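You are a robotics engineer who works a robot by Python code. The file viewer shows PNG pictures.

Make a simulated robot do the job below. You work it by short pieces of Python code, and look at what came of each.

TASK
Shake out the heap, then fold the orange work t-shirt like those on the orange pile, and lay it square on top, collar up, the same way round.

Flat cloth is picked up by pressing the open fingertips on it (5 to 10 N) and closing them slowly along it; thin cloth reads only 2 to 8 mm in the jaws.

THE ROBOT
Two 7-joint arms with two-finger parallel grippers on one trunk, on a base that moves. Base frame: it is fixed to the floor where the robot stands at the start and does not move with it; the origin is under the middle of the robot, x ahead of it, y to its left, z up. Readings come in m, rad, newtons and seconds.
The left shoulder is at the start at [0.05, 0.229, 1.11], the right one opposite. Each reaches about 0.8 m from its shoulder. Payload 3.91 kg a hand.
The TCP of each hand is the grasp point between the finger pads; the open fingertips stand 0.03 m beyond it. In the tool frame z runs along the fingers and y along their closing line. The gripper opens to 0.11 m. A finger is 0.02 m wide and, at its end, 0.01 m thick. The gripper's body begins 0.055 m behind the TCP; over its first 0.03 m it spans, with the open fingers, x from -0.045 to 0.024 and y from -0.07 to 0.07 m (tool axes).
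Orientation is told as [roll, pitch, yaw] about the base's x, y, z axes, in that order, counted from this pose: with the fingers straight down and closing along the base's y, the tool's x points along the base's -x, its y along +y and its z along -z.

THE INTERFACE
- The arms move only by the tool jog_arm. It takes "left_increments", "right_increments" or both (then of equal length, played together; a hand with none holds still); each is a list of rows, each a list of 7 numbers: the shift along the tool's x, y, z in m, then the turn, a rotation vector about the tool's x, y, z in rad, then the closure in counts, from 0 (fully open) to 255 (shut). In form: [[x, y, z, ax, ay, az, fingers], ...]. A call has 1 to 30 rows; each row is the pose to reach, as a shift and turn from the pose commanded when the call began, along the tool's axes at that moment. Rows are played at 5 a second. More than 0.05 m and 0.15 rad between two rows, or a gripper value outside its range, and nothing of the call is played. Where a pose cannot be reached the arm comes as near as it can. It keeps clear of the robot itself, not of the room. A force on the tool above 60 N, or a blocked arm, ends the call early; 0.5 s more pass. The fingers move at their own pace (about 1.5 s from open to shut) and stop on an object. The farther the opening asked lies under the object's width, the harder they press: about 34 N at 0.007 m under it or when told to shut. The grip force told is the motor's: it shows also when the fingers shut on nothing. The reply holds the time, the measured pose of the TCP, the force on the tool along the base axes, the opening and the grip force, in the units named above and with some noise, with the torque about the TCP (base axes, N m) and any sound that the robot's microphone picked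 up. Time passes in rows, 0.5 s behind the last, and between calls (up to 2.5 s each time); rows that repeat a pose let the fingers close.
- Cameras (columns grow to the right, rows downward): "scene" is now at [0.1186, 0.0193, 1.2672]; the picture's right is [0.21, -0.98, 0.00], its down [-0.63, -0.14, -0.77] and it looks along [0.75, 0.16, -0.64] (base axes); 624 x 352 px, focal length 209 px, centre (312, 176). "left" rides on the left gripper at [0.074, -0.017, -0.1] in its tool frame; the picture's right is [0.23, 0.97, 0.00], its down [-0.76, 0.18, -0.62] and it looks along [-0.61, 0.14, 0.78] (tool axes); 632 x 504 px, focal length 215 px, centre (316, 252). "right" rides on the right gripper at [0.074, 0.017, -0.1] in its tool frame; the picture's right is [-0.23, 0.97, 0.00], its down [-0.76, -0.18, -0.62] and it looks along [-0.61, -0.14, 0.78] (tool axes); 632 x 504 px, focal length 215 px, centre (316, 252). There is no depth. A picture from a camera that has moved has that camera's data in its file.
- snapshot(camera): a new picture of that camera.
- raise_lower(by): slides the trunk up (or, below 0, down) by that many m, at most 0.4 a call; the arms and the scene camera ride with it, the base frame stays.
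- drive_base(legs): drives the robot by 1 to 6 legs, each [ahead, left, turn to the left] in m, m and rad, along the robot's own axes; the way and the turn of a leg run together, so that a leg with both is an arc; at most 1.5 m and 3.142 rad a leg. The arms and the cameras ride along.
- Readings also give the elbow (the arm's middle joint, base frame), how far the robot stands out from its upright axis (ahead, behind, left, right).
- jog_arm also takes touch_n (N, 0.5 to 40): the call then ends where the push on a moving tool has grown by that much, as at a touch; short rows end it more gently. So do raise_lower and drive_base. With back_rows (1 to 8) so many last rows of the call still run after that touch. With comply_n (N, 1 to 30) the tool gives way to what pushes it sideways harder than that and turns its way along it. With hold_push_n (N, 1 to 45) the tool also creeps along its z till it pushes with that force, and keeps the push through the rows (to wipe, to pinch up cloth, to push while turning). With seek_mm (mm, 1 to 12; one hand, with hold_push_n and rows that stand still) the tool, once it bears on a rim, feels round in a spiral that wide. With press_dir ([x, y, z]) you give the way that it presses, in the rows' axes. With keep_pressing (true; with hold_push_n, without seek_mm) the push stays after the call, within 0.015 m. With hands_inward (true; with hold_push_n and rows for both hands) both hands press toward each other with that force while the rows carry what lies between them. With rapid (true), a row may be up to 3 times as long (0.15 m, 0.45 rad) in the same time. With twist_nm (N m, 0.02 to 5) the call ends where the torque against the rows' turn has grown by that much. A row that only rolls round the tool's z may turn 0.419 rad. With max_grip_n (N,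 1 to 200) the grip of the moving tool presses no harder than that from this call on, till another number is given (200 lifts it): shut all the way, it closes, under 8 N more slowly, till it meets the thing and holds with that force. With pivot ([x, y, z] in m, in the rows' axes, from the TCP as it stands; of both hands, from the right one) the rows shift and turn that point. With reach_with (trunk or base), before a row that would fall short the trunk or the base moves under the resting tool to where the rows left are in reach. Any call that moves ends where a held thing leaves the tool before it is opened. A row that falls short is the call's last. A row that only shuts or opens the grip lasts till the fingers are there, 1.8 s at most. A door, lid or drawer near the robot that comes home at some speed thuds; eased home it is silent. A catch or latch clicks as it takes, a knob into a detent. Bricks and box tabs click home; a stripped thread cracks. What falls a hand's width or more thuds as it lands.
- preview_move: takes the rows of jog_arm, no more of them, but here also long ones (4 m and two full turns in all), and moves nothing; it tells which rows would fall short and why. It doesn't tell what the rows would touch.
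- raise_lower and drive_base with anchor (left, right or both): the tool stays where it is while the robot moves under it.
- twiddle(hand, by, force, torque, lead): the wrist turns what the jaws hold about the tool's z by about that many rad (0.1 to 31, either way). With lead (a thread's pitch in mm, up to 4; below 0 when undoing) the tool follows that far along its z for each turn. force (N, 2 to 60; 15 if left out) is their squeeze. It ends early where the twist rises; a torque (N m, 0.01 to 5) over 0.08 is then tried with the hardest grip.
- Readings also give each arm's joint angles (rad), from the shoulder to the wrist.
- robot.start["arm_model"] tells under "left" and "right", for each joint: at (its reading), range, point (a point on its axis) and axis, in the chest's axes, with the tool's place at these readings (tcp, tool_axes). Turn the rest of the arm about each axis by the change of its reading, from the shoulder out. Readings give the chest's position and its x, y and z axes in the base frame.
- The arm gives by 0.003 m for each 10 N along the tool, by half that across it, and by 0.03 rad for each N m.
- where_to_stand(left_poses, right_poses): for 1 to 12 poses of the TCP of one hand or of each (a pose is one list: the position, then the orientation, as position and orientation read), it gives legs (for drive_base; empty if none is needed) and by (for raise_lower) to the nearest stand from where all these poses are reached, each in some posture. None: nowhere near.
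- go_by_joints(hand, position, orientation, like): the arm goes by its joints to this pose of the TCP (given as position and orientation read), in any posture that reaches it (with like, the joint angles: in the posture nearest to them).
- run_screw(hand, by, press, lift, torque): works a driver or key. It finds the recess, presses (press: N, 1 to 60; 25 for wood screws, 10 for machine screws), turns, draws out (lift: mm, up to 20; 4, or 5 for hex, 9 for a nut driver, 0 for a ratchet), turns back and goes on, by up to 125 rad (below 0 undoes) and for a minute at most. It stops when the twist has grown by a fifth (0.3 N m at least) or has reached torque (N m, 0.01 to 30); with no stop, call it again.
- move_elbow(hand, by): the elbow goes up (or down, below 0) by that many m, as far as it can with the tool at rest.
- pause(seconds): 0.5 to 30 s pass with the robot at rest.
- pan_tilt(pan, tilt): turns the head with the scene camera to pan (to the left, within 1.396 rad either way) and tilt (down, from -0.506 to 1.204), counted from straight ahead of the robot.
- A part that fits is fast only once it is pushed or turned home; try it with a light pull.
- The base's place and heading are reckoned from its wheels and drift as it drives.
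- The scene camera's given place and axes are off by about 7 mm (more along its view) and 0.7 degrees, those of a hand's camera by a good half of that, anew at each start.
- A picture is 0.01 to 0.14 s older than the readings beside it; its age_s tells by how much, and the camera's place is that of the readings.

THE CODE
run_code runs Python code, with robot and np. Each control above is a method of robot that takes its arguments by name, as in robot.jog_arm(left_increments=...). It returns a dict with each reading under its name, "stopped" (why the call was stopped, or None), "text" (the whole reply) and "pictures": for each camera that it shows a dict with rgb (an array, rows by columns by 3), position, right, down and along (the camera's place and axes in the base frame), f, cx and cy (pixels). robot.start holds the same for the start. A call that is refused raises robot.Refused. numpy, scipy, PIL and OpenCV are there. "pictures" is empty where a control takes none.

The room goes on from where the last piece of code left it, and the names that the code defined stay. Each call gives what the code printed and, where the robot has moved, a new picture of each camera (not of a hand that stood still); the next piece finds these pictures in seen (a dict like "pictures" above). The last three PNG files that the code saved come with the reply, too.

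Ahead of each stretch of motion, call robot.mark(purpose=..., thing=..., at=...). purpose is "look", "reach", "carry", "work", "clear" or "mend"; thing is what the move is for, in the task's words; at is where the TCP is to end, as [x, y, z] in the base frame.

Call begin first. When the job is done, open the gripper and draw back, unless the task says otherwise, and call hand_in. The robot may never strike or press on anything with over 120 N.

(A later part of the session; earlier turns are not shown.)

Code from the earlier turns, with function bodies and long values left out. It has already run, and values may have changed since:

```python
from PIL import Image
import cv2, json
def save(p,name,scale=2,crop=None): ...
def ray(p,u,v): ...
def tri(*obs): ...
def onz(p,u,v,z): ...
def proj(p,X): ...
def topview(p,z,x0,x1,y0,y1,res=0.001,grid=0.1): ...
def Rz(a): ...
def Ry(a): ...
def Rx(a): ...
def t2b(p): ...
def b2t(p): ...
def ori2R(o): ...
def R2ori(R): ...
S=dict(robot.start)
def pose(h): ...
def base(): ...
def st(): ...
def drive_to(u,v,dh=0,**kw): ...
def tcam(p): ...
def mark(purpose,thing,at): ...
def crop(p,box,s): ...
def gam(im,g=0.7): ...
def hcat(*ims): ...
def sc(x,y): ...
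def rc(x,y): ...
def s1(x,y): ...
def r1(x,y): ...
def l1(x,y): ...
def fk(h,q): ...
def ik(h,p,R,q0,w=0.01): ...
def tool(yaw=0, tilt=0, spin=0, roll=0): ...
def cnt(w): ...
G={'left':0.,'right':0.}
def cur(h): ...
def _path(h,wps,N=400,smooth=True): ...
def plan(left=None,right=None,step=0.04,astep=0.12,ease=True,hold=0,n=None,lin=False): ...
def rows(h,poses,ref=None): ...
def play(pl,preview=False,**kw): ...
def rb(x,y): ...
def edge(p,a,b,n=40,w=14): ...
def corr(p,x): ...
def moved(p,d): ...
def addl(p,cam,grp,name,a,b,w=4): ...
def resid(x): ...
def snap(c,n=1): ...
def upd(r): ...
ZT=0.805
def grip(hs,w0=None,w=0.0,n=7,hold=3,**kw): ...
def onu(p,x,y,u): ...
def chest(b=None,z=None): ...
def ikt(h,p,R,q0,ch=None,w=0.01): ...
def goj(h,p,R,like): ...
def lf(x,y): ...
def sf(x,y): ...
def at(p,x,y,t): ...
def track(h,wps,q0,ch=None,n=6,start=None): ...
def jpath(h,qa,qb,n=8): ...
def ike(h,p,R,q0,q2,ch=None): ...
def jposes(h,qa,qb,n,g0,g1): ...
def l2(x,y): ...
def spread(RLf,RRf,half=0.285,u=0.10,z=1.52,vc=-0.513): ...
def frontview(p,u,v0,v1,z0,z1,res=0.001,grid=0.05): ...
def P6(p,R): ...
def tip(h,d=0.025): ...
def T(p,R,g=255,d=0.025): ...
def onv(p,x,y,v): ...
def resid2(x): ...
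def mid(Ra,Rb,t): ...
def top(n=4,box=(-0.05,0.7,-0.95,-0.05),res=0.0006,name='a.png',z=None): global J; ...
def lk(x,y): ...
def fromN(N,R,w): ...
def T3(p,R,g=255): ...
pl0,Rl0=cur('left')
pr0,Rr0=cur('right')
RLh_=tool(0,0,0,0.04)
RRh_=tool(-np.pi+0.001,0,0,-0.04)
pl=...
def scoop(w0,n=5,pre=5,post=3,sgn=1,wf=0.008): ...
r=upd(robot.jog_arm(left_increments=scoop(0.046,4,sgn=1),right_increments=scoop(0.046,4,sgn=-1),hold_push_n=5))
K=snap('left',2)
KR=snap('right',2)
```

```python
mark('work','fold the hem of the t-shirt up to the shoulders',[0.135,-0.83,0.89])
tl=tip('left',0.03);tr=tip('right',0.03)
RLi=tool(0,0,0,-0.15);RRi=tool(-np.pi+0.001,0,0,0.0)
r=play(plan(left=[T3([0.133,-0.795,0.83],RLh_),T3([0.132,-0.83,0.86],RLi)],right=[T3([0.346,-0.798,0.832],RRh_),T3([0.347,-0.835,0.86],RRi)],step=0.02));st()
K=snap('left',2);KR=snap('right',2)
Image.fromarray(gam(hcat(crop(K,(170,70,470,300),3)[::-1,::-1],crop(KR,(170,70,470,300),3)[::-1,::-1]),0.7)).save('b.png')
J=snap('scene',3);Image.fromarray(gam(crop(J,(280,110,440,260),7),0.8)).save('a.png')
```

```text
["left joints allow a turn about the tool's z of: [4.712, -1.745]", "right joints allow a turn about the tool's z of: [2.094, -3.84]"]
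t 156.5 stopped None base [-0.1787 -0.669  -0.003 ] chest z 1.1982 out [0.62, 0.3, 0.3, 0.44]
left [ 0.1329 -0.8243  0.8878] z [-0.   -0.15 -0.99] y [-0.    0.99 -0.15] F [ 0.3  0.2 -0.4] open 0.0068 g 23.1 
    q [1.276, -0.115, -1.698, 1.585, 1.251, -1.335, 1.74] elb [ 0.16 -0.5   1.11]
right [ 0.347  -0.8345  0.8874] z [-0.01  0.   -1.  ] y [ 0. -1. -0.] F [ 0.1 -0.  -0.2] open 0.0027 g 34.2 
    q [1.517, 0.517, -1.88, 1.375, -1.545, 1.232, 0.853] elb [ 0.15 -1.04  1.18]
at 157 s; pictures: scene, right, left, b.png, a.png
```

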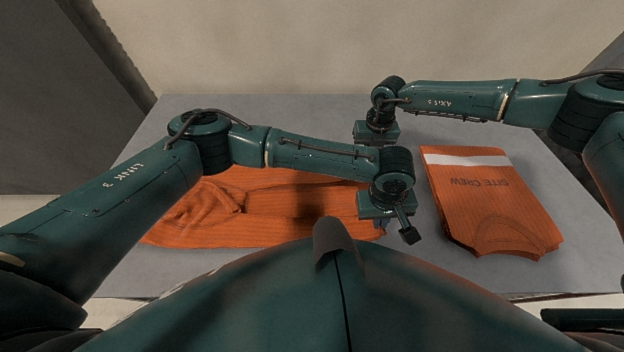

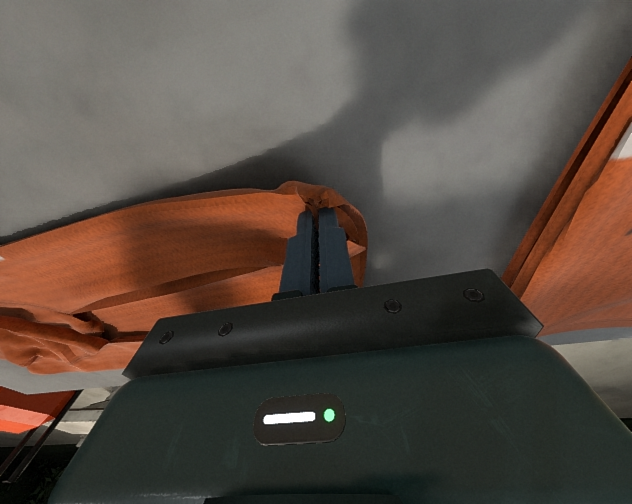

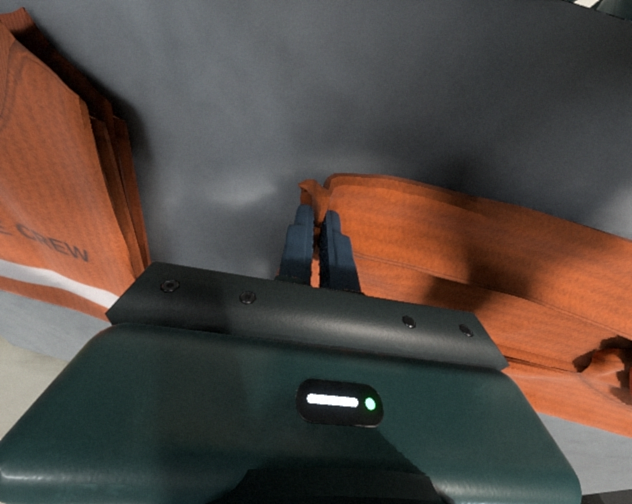

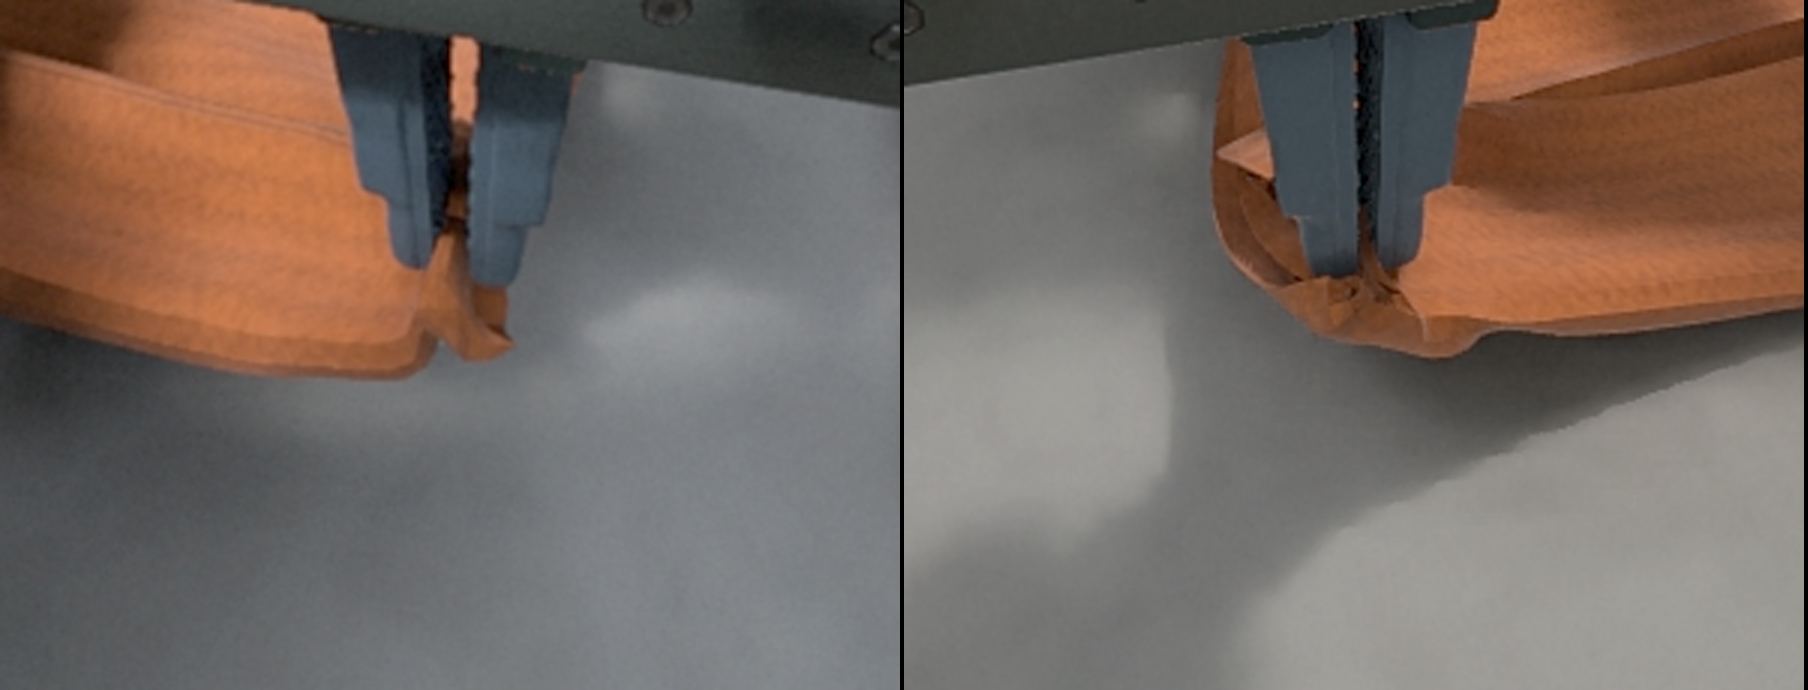

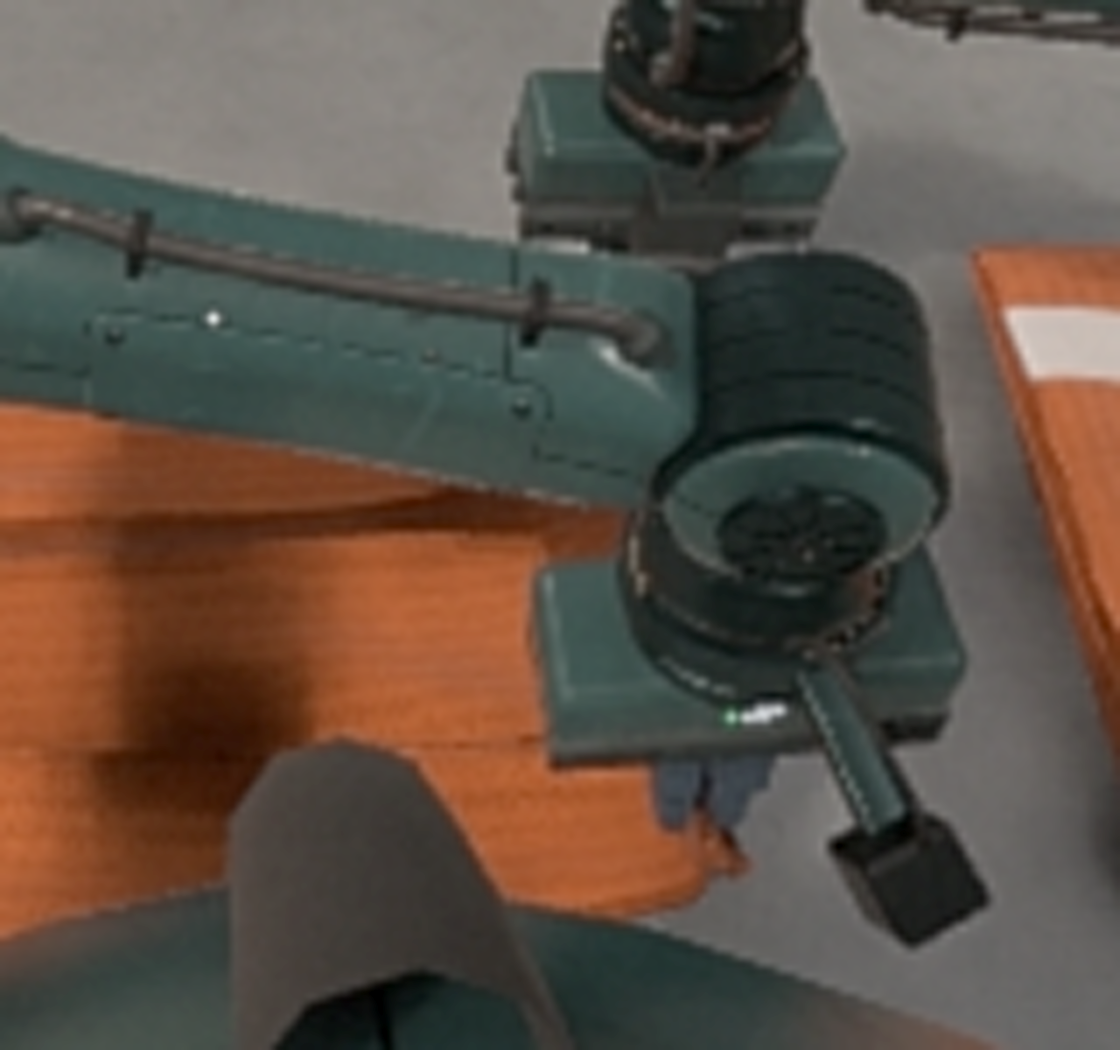

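```python
mark('mend','far hem corner of the t-shirt',[0.348,-0.86,0.85])
r=play(plan(left=[T3([0.132,-0.845,0.825],RLi)],right=[T3([0.347,-0.85,0.82],RRi)],step=0.015))
r=grip(['right'],w=0.05,n=2,hold=1)
RRj=tool(-np.pi+0.001,0,0,-0.11)
r=play(plan(right=[([0.348,-0.866,0.872],RRj,cnt(0.056))],step=0.015));st()
KR=snap('right',4)
Image.fromarray(gam(topview(KR,0.807,0.25,0.43,-0.93,-0.77,0.00025,0.01),0.7)).save('a.png')
Image.fromarray(gam(crop(KR,(170,70,470,300),4)[::-1,::-1],0.7)).save('b.png')
```

```text
["left joints allow a turn about the tool's z of: [4.712, -1.745]", "right joints allow a turn about the tool's z of: [2.094, -3.84]"]
["right joints allow a turn about the tool's z of: [2.269, -3.665]"]
t 161.0 stopped None base [-0.1787 -0.669  -0.003 ] chest z 1.1989 out [0.63, 0.3, 0.3, 0.46]
left [ 0.1321 -0.8408  0.8542] z [-0.   -0.15 -0.99] y [-0.    0.99 -0.15] F [ 0.1  0.5 -0.2] open 0.0068 g 22.6 
    q [1.223, -0.178, -1.758, 1.47, 1.222, -1.271, 1.712] elb [ 0.15 -0.52  1.09]
right [ 0.3477 -0.8657  0.8721] z [-0.    0.11 -0.99] y [-0.   -0.99 -0.11] F [ 0.1 -0.3 -0.4] open 0.0556 g 0.2 
    q [1.459, 0.625, -1.845, 1.372, -1.508, 1.15, 0.728] elb [ 0.13 -1.07  1.16]
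at 161 s; pictures: scene, right, left, a.png, b.png
```

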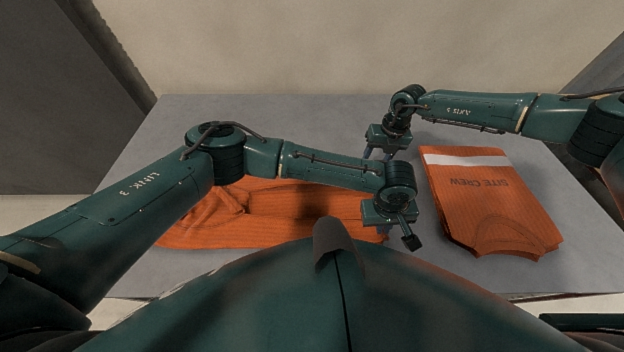

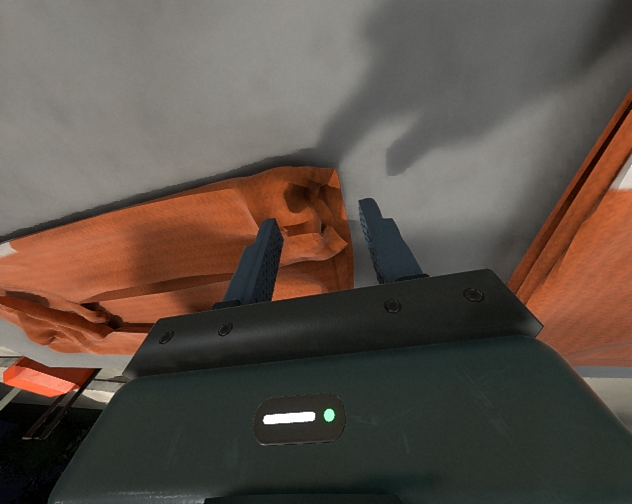

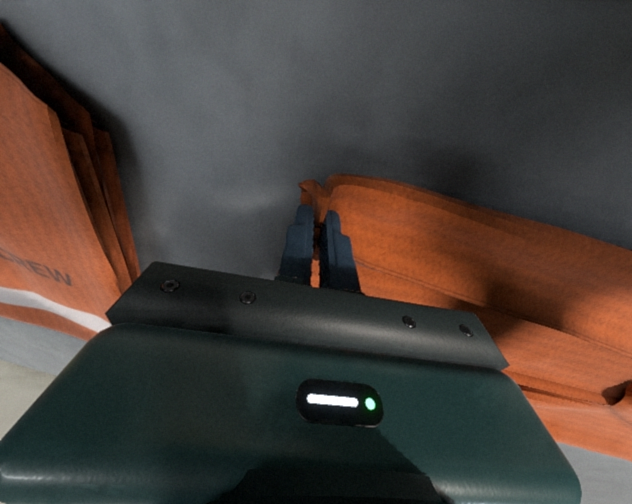

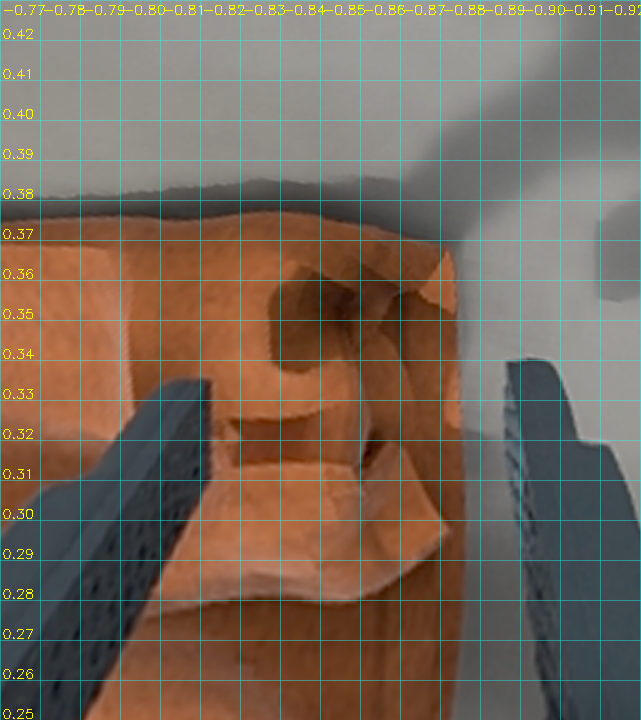

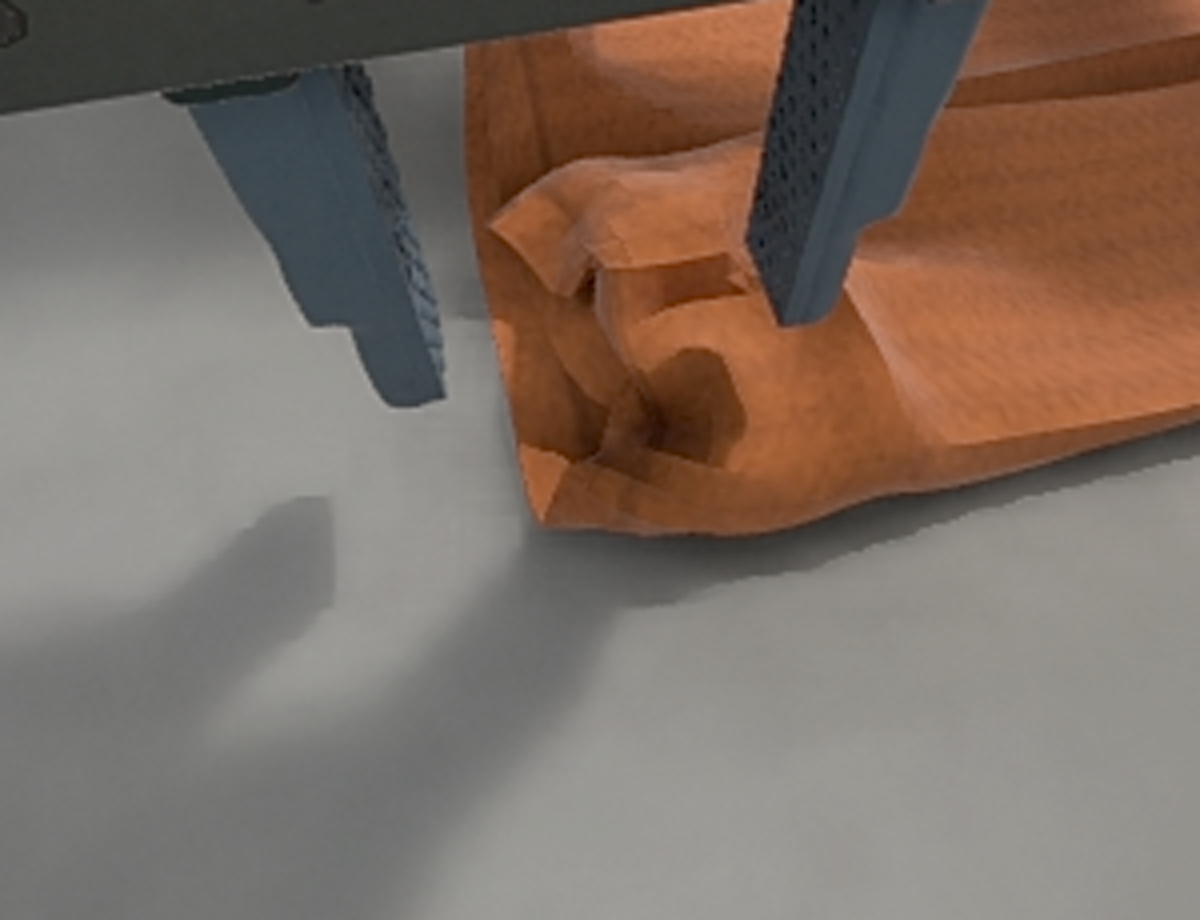

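```python
import inspect
st()
PR=snap('right',3); PL=snap('left',3); PS=snap('scene',3)
save(gam(PR['rgb']),'a.png') if False else None
from PIL import Image
Image.fromarray(np.clip(PR['rgb'],0,255).astype(np.uint8)).resize((1264,1008),Image.LANCZOS).save('a.png')
Image.fromarray(np.clip(PL['rgb'],0,255).astype(np.uint8)).resize((1264,1008),Image.LANCZOS).save('b.png')
Image.fromarray(np.clip(PS['rgb'],0,255).astype(np.uint8)).resize((1248,704),Image.LANCZOS).save('c.png')
```

```text
t 161.0 stopped None base [-0.1787 -0.669  -0.003 ] chest z 1.1989 out [0.63, 0.3, 0.3, 0.46]
left [ 0.1321 -0.8408  0.8542] z [-0.   -0.15 -0.99] y [-0.    0.99 -0.15] F [ 0.1  0.5 -0.2] open 0.0068 g 22.6 
    q [1.223, -0.178, -1.758, 1.47, 1.222, -1.271, 1.712] elb [ 0.15 -0.52  1.09]
right [ 0.3477 -0.8657  0.8721] z [-0.    0.11 -0.99] y [-0.   -0.99 -0.11] F [ 0.1 -0.3 -0.4] open 0.0556 g 0.2 
    q [1.459, 0.625, -1.845, 1.372, -1.508, 1.15, 0.728] elb [ 0.13 -1.07  1.16]
at 161 s; pictures: a.png, b.png, c.png
```

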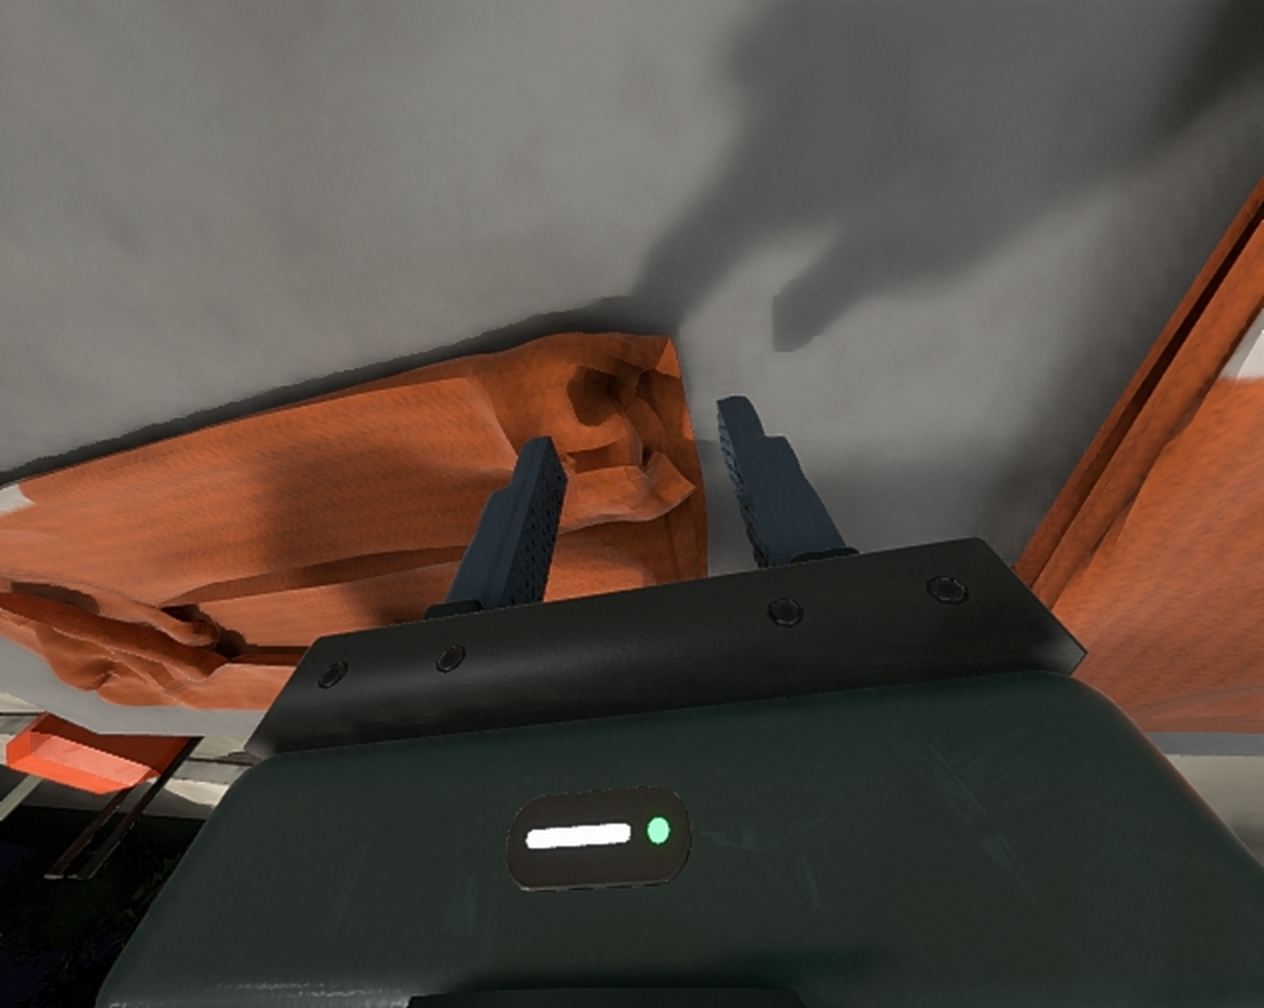

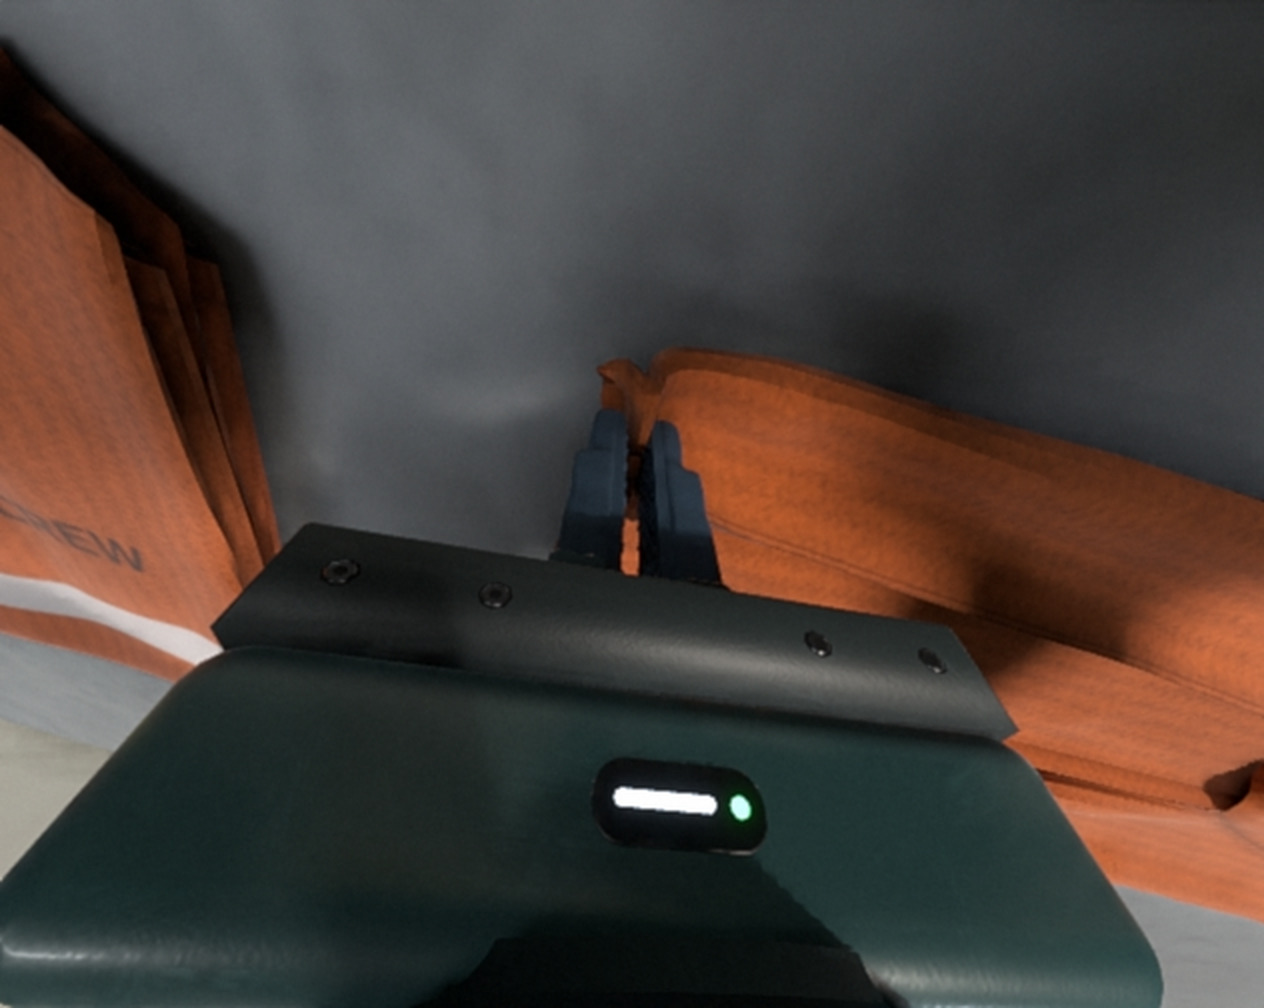

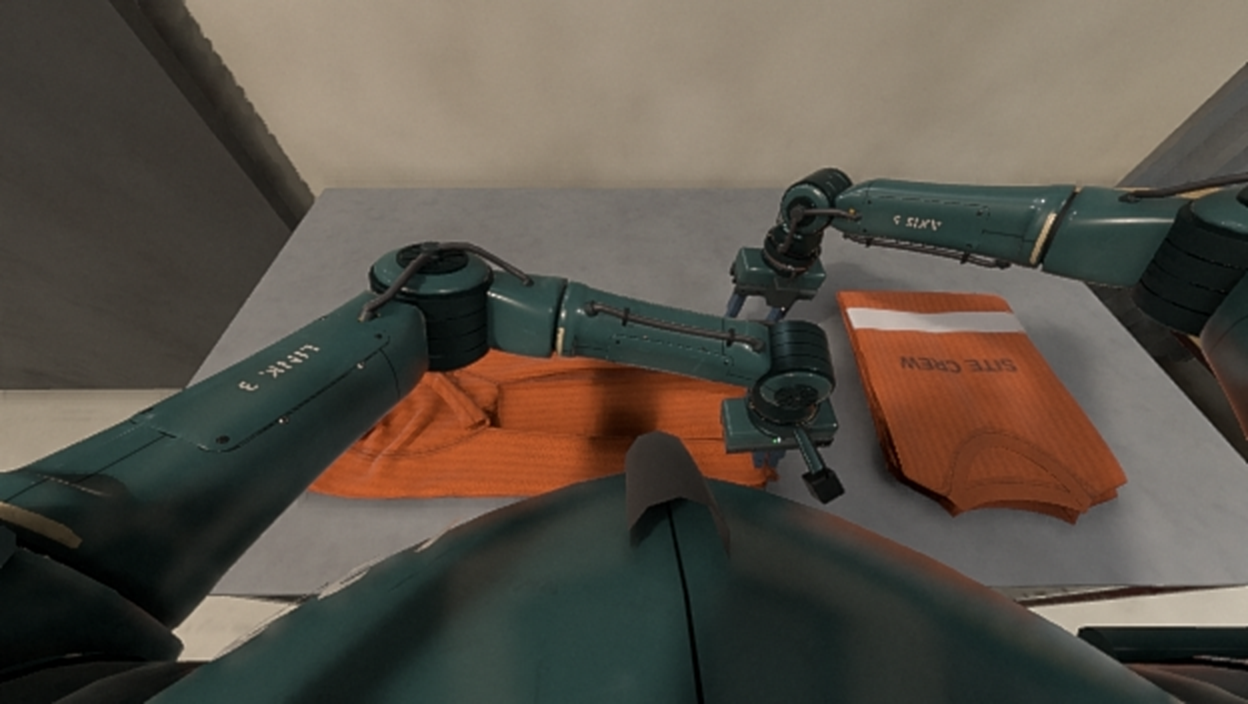

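```python
im=topview(PR,ZT+0.003,0.26,0.42,-0.94,-0.76,0.0002,0.02)
Image.fromarray(gam(im,0.8)).save('a.png')
c=PR['rgb'][150:300,210:400]
Image.fromarray(gam(cv2.resize(c,None,fx=6,fy=6,interpolation=cv2.INTER_CUBIC),0.75)).save('b.png')
p,R=cur('right')[:2]
for s in (1,-1):
    print(s, p+R[:,2]*0.03+s*R[:,1]*0.0278, proj(PR,p+R[:,2]*0.03+s*R[:,1]*0.0278))
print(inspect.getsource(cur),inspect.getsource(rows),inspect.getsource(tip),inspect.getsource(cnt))
```

```text
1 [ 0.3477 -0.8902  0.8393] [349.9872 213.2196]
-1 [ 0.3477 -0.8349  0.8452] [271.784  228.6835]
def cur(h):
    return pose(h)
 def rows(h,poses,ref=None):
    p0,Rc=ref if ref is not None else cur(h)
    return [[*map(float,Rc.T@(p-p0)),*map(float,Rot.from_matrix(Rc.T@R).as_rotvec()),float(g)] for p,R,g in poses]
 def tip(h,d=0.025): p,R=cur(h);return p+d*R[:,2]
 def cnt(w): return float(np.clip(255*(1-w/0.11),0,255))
at 161 s; pictures: a.png, b.png
```

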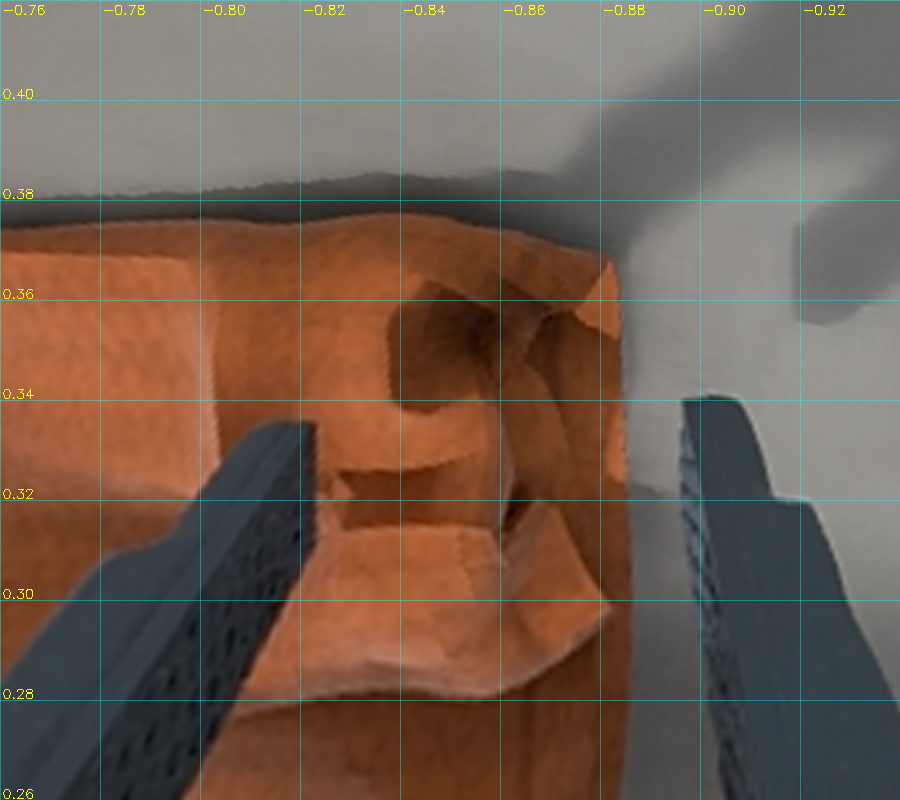

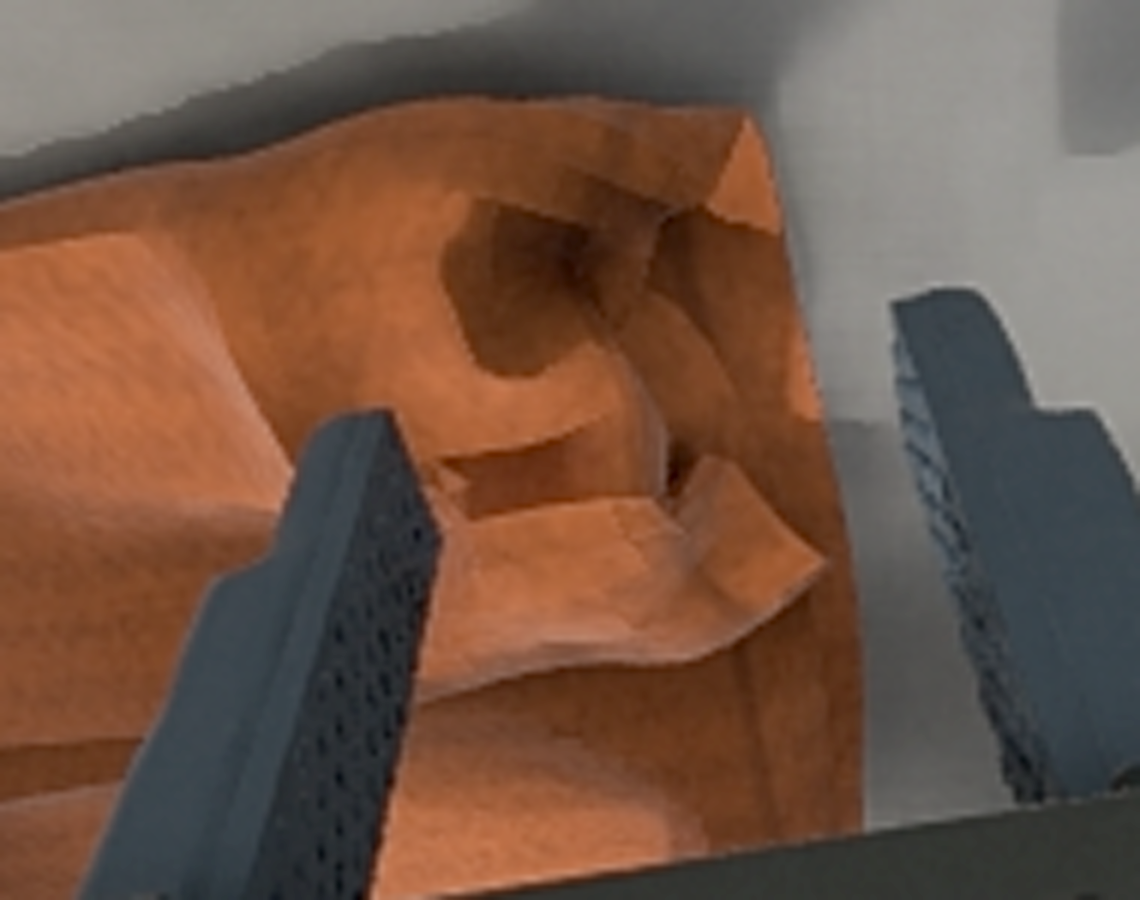

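```python
print(S['text'] if isinstance(S,dict) and 'text' in S else list(S.keys()))
mark('mend','far hem corner of the orange t-shirt',[0.348,-0.865,0.836])
p,R=cur('right')
t0=np.array(S['right_torque']) if 'right_torque' in S else None
pl=plan(right=[(np.array([0.348,-0.865,0.841]),RRj,cnt(0.056))],step=0.012)
r=play(pl)
r=upd(robot.jog_arm(right_increments=[[0,0,0,0,0,0,cnt(0.056)]]*4,hold_push_n=7))
print(r['text']);st()
```

```text
time: 161.0
left_position: [0.7118, -0.2348, 0.8542]
left_orientation: [-0.152, 0.004, 0.403]
left_ft_force: [-0.1, 0.5, -0.2]
left_moment: [0.03, 0.04, 0.02]
left_opening: 0.0068
left_grip_force: 22.6
left_joint angles: [1.223, -0.178, -1.758, 1.47, 1.222, -1.271, 1.712]
left_elbow: [0.6042, 0.072, 1.093]
right_position: [0.9199, -0.1732, 0.8721]
right_orientation: [-0.106, -0.002, -2.739]
right_ft_force: [0.2, -0.2, -0.4]
right_moment: [0.03, 0.03, -0.01]
right_opening: 0.0556
right_grip_force: 0.2
right_joint angles: [1.459, 0.625, -1.845, 1.372, -1.508, 1.15, 0.728]
right_elbow: [0.7979, -0.4419, 1.164]
right joints allow a turn about the tool's z of: [2.269, -3.665]
trunk travel left (down, up): [-0.418, 0.085]
robot x, y, heading: [0.3585, -0.1987, 0.4]
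stands out: [0.63, 0.3, 0.3, 0.46]
chest position: [0.3587, -0.2001, 1.1989]
chest axes: [[0.9209, 0.3897, -0.0001], [-0.3897, 0.9209, -0.0001], [0.0, 0.0001, 1.0]]
head pan, tilt: [0.0, 0.951]
["right joints allow a turn about the tool's z of: [2.269, -3.665]"]
time: 163.3
left_position: [0.7114, -0.2349, 0.8543]
left_orientation: [-0.152, 0.002, 0.403]
left_ft_force: [0.1, 0.5, -0.2]
left_mean force: [-0.04, 0.53, -0.13]
left_moment: [0.02, 0.05, 0.02]
left_opening: 0.0068
left_grip_force: 22.4
left_joint angles: [1.223, -0.178, -1.758, 1.47, 1.222, -1.271, 1.712]
left_elbow: [0.6042, 0.072, 1.093]
right_position: [0.9198, -0.1723, 0.8378]
right_orientation: [-0.11, 0.0, -2.739]
right_ft_force: [-1.1, -1.2, 7.4]
right_mean force: [-0.51, -0.79, 4.55]
right_moment: [-0.16, -0.06, -0.07]
right_opening: 0.0556
right_grip_force: 0.0
right_joint angles: [1.391, 0.592, -1.852, 1.306, -1.529, 1.093, 0.702]
right_elbow: [0.7968, -0.4341, 1.1461]
right joints allow a turn about the tool's z of: [2.269, -3.665]
trunk travel left (down, up): [-0.418, 0.085]
robot x, y, heading: [0.3585, -0.1987, 0.4]
stands out: [0.63, 0.3, 0.3, 0.46]
chest position: [0.3579, -0.2001, 1.199]
chest axes: [[0.921, 0.3897, 0.0008], [-0.3897, 0.921, -0.0002], [-0.0008, -0.0001, 1.0]]
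head pan, tilt: [0.0, 0.951]
t 163.3 stopped None base [-0.1787 -0.669  -0.003 ] chest z 1.199 out [0.63, 0.3, 0.3, 0.46]
left [ 0.1317 -0.8407  0.8543] z [-0.   -0.15 -0.99] y [-0.    0.99 -0.15] F [ 0.3  0.4 -0.2] open 0.0068 g 22.4 
    q [1.223, -0.178, -1.758, 1.47, 1.222, -1.271, 1.712] elb [ 0.15 -0.52  1.09]
right [ 0.348  -0.8649  0.8378] z [ 0.    0.11 -0.99] y [-0.   -0.99 -0.11] F [-1.5 -0.7  7.4] open 0.0556 g 0.0 
    q [1.391, 0.592, -1.852, 1.306, -1.529, 1.093, 0.702] elb [ 0.13 -1.06  1.15]
at 163 s; pictures: scene, right
```

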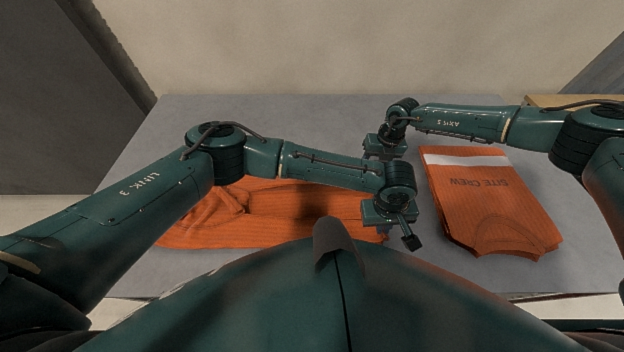

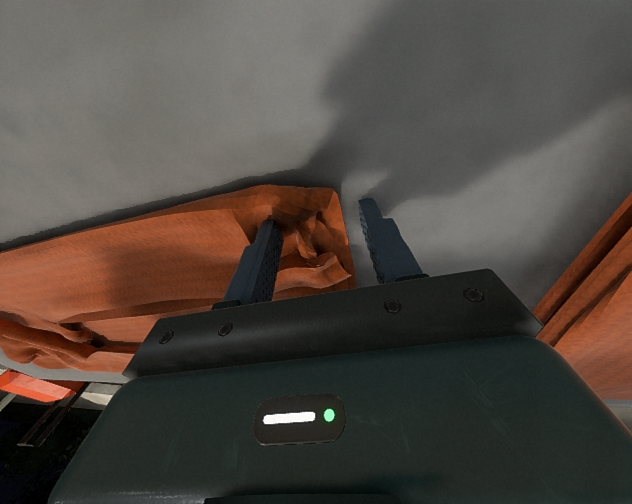

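```python
def scoop2(h,Rf,th0,th1,w0,sgn,n=6,post=3,wf=0.008,slide=0.0,dz=0.0):
    # sgn=+1: the +y finger is the inner (still) one. Rf(th) gives the orientation. outer fingertip stays at its height
    p0,Rc=cur(h)
    pin=p0+Rc@np.array([0,sgn*w0/2,0.03]); pout=p0+Rc@np.array([0,-sgn*(w0/2+0.008),0.03])
    dirn=-sgn*Rc[:,1].copy();dirn[2]=0;dirn/=np.linalg.norm(dirn)
    out=[]
    for i in range(n+1):
        t=(i+1)/(n+1);w=w0+(wf-w0)*t
        s=(1/(w+0.03)-1/(w0+0.03))/(1/(wf+0.03)-1/(w0+0.03))
        R=Rf(th0+(th1-th0)*s)
        p=pin+dirn*slide*t-R@np.array([0,sgn*w/2,0.03])
        p[2]=pout[2]+dz-(R@np.array([0,-sgn*(w/2+0.008),0.03]))[2]
        out.append((p,R,cnt(w) if i<n else 255.))
    return out+[out[-1]]*post
mark('mend','far hem corner of the orange t-shirt',[0.348,-0.843,0.836])
Rf=lambda th: tool(-np.pi+0.001,0,0,-th)
sc=scoop2('right',Rf,0.11,0.22,0.0556,-1,dz=-0.0003)
for p,R,g in sc: print(p.round(4),R[:,1].round(3),round(g))
r=play({'right':sc});st();print(r['right_moment'])
PR=snap('right',3)
c=PR['rgb'][150:300,210:400]
Image.fromarray(gam(cv2.resize(c,None,fx=6,fy=6,interpolation=cv2.INTER_CUBIC),0.75)).save('b.png')
```

```text
[ 0.348  -0.8617  0.8373] [ 0.001 -0.993 -0.117] 142
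[ 0.348  -0.8586  0.8372] [ 0.001 -0.992 -0.126] 158
[ 0.348  -0.8555  0.837 ] [ 0.001 -0.991 -0.137] 173
[ 0.348  -0.8525  0.8367] [ 0.001 -0.989 -0.15 ] 189
[ 0.348  -0.8496  0.8365] [ 0.001 -0.986 -0.167] 205
[ 0.348  -0.8469  0.8361] [ 0.001 -0.982 -0.189] 221
[ 0.348  -0.8444  0.8356] [ 0.001 -0.976 -0.218] 255
[ 0.348  -0.8444  0.8356] [ 0.001 -0.976 -0.218] 255
[ 0.348  -0.8444  0.8356] [ 0.001 -0.976 -0.218] 255
[ 0.348  -0.8444  0.8356] [ 0.001 -0.976 -0.218] 255
["right joints allow a turn about the tool's z of: [2.269, -3.665]"]
t 165.4 stopped None base [-0.1787 -0.669  -0.003 ] chest z 1.1989 out [0.63, 0.3, 0.3, 0.46]
left [ 0.1316 -0.8406  0.8545] z [-0.   -0.15 -0.99] y [-0.    0.99 -0.15] F [ 0.5  0.1 -0.1] open 0.0068 g 22.8 
    q [1.223, -0.176, -1.758, 1.471, 1.22, -1.271, 1.712] elb [ 0.15 -0.52  1.09]
right [ 0.3488 -0.8446  0.8366] z [ 0.01  0.22 -0.98] y [ 0.   -0.98 -0.22] F [-0.  -2.4  7.1] open 0.007 g 10.7 
    q [1.351, 0.595, -1.801, 1.299, -1.473, 1.038, 0.653] elb [ 0.13 -1.06  1.14]
[0.13, 0.04, 0.0]
at 165 s; pictures: scene, right, b.png
```

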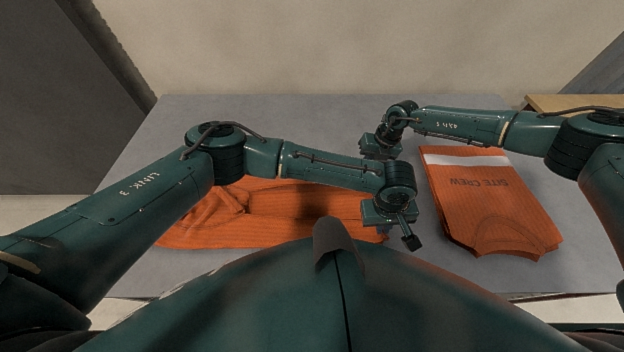

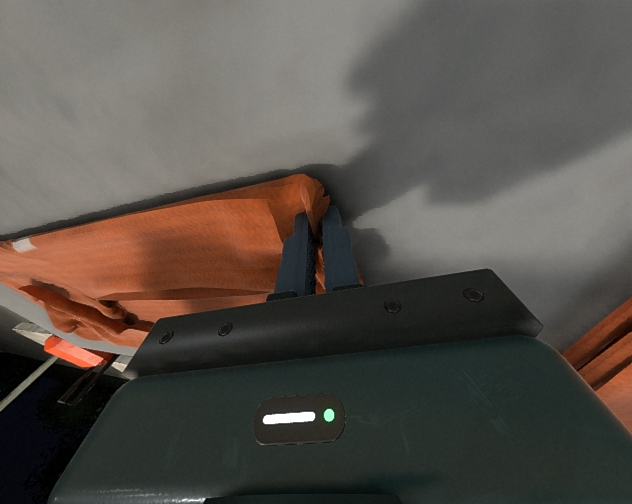

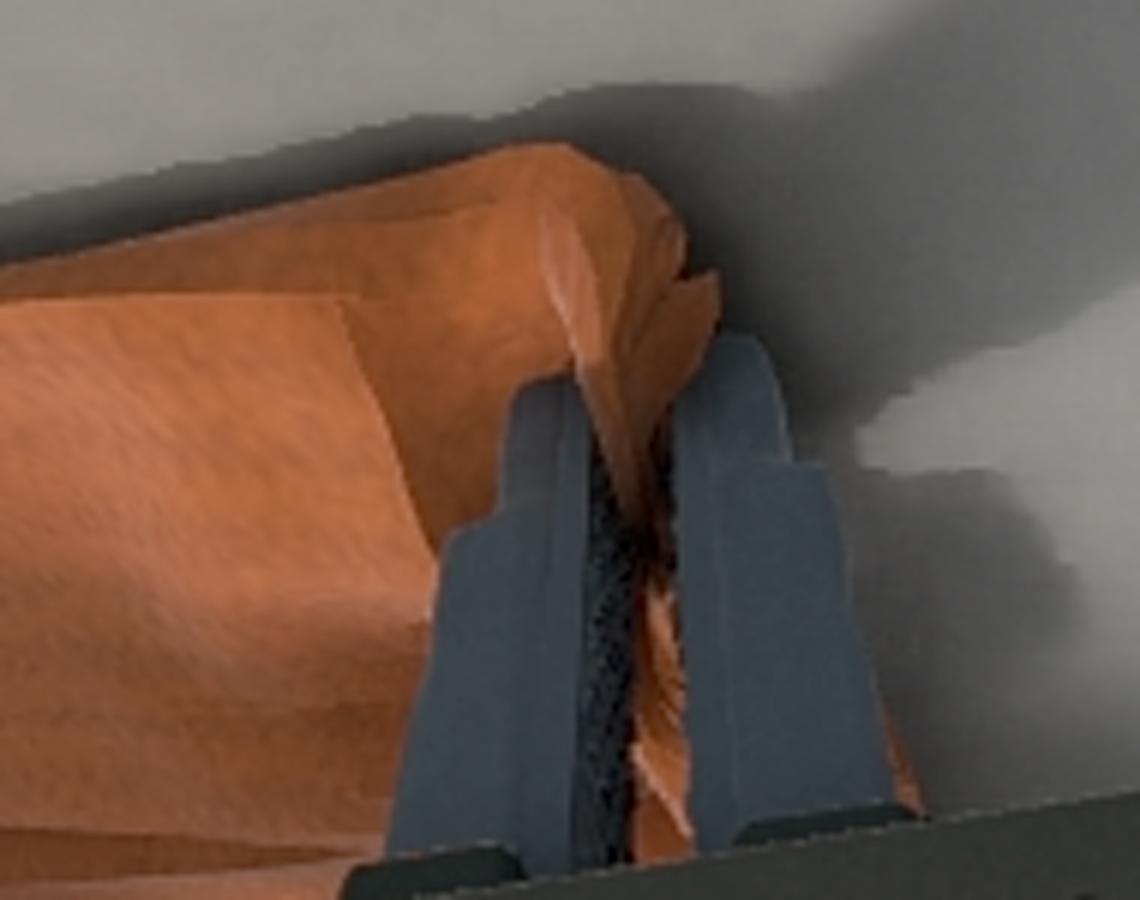

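```python
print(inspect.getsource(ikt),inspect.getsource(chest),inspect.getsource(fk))
AM=robot.start['arm_model']
for h in ('left','right'):
    m=AM[h]
    print(h,{k:(v if k!='joints' else [j['range'] for j in v]) for k,v in m.items()} if isinstance(m,dict) else m)
print(tip('left'),tip('right'))
top(4,box=(-0.05,0.55,-1.4,-0.1),res=0.001)
```

```text
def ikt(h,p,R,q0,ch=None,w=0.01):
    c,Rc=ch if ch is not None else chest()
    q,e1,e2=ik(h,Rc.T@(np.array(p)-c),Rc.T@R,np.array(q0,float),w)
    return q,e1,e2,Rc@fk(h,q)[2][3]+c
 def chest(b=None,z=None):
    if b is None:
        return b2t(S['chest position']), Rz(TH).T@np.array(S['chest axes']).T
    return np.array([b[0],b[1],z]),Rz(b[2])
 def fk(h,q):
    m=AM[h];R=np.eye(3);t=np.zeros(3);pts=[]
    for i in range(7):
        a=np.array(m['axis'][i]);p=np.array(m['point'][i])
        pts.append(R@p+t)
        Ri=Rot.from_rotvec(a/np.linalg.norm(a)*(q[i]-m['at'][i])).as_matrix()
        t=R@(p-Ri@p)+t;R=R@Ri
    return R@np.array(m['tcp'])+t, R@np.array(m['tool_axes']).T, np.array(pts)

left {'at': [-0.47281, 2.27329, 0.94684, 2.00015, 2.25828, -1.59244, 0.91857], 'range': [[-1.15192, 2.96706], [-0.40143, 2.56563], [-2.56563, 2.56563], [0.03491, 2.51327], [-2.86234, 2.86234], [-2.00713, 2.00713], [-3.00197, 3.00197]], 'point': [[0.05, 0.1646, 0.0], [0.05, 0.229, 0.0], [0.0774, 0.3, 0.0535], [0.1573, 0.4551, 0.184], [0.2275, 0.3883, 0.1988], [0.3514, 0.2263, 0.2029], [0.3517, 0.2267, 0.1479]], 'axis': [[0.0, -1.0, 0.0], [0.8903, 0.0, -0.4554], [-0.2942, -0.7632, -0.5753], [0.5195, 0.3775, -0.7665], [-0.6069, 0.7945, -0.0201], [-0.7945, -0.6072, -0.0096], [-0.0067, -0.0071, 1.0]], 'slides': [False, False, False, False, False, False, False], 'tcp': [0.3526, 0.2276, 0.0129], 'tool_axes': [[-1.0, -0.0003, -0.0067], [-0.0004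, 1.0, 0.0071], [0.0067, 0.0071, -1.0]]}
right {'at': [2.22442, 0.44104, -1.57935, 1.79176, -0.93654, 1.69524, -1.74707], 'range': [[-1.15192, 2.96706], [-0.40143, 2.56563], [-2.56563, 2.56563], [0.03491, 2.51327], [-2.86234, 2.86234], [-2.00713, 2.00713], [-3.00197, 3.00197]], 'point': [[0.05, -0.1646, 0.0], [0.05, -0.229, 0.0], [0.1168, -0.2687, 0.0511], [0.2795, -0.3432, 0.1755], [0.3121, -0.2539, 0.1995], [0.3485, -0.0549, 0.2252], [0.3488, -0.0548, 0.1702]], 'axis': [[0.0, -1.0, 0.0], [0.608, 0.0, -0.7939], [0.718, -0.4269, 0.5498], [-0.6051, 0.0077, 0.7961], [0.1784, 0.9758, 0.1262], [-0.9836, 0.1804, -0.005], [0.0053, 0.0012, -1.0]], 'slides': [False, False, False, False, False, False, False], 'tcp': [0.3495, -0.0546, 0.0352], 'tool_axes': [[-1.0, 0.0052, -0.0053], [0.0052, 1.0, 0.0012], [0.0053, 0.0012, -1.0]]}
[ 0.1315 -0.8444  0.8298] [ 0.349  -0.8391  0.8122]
at 165 s; pictures: a.png
```

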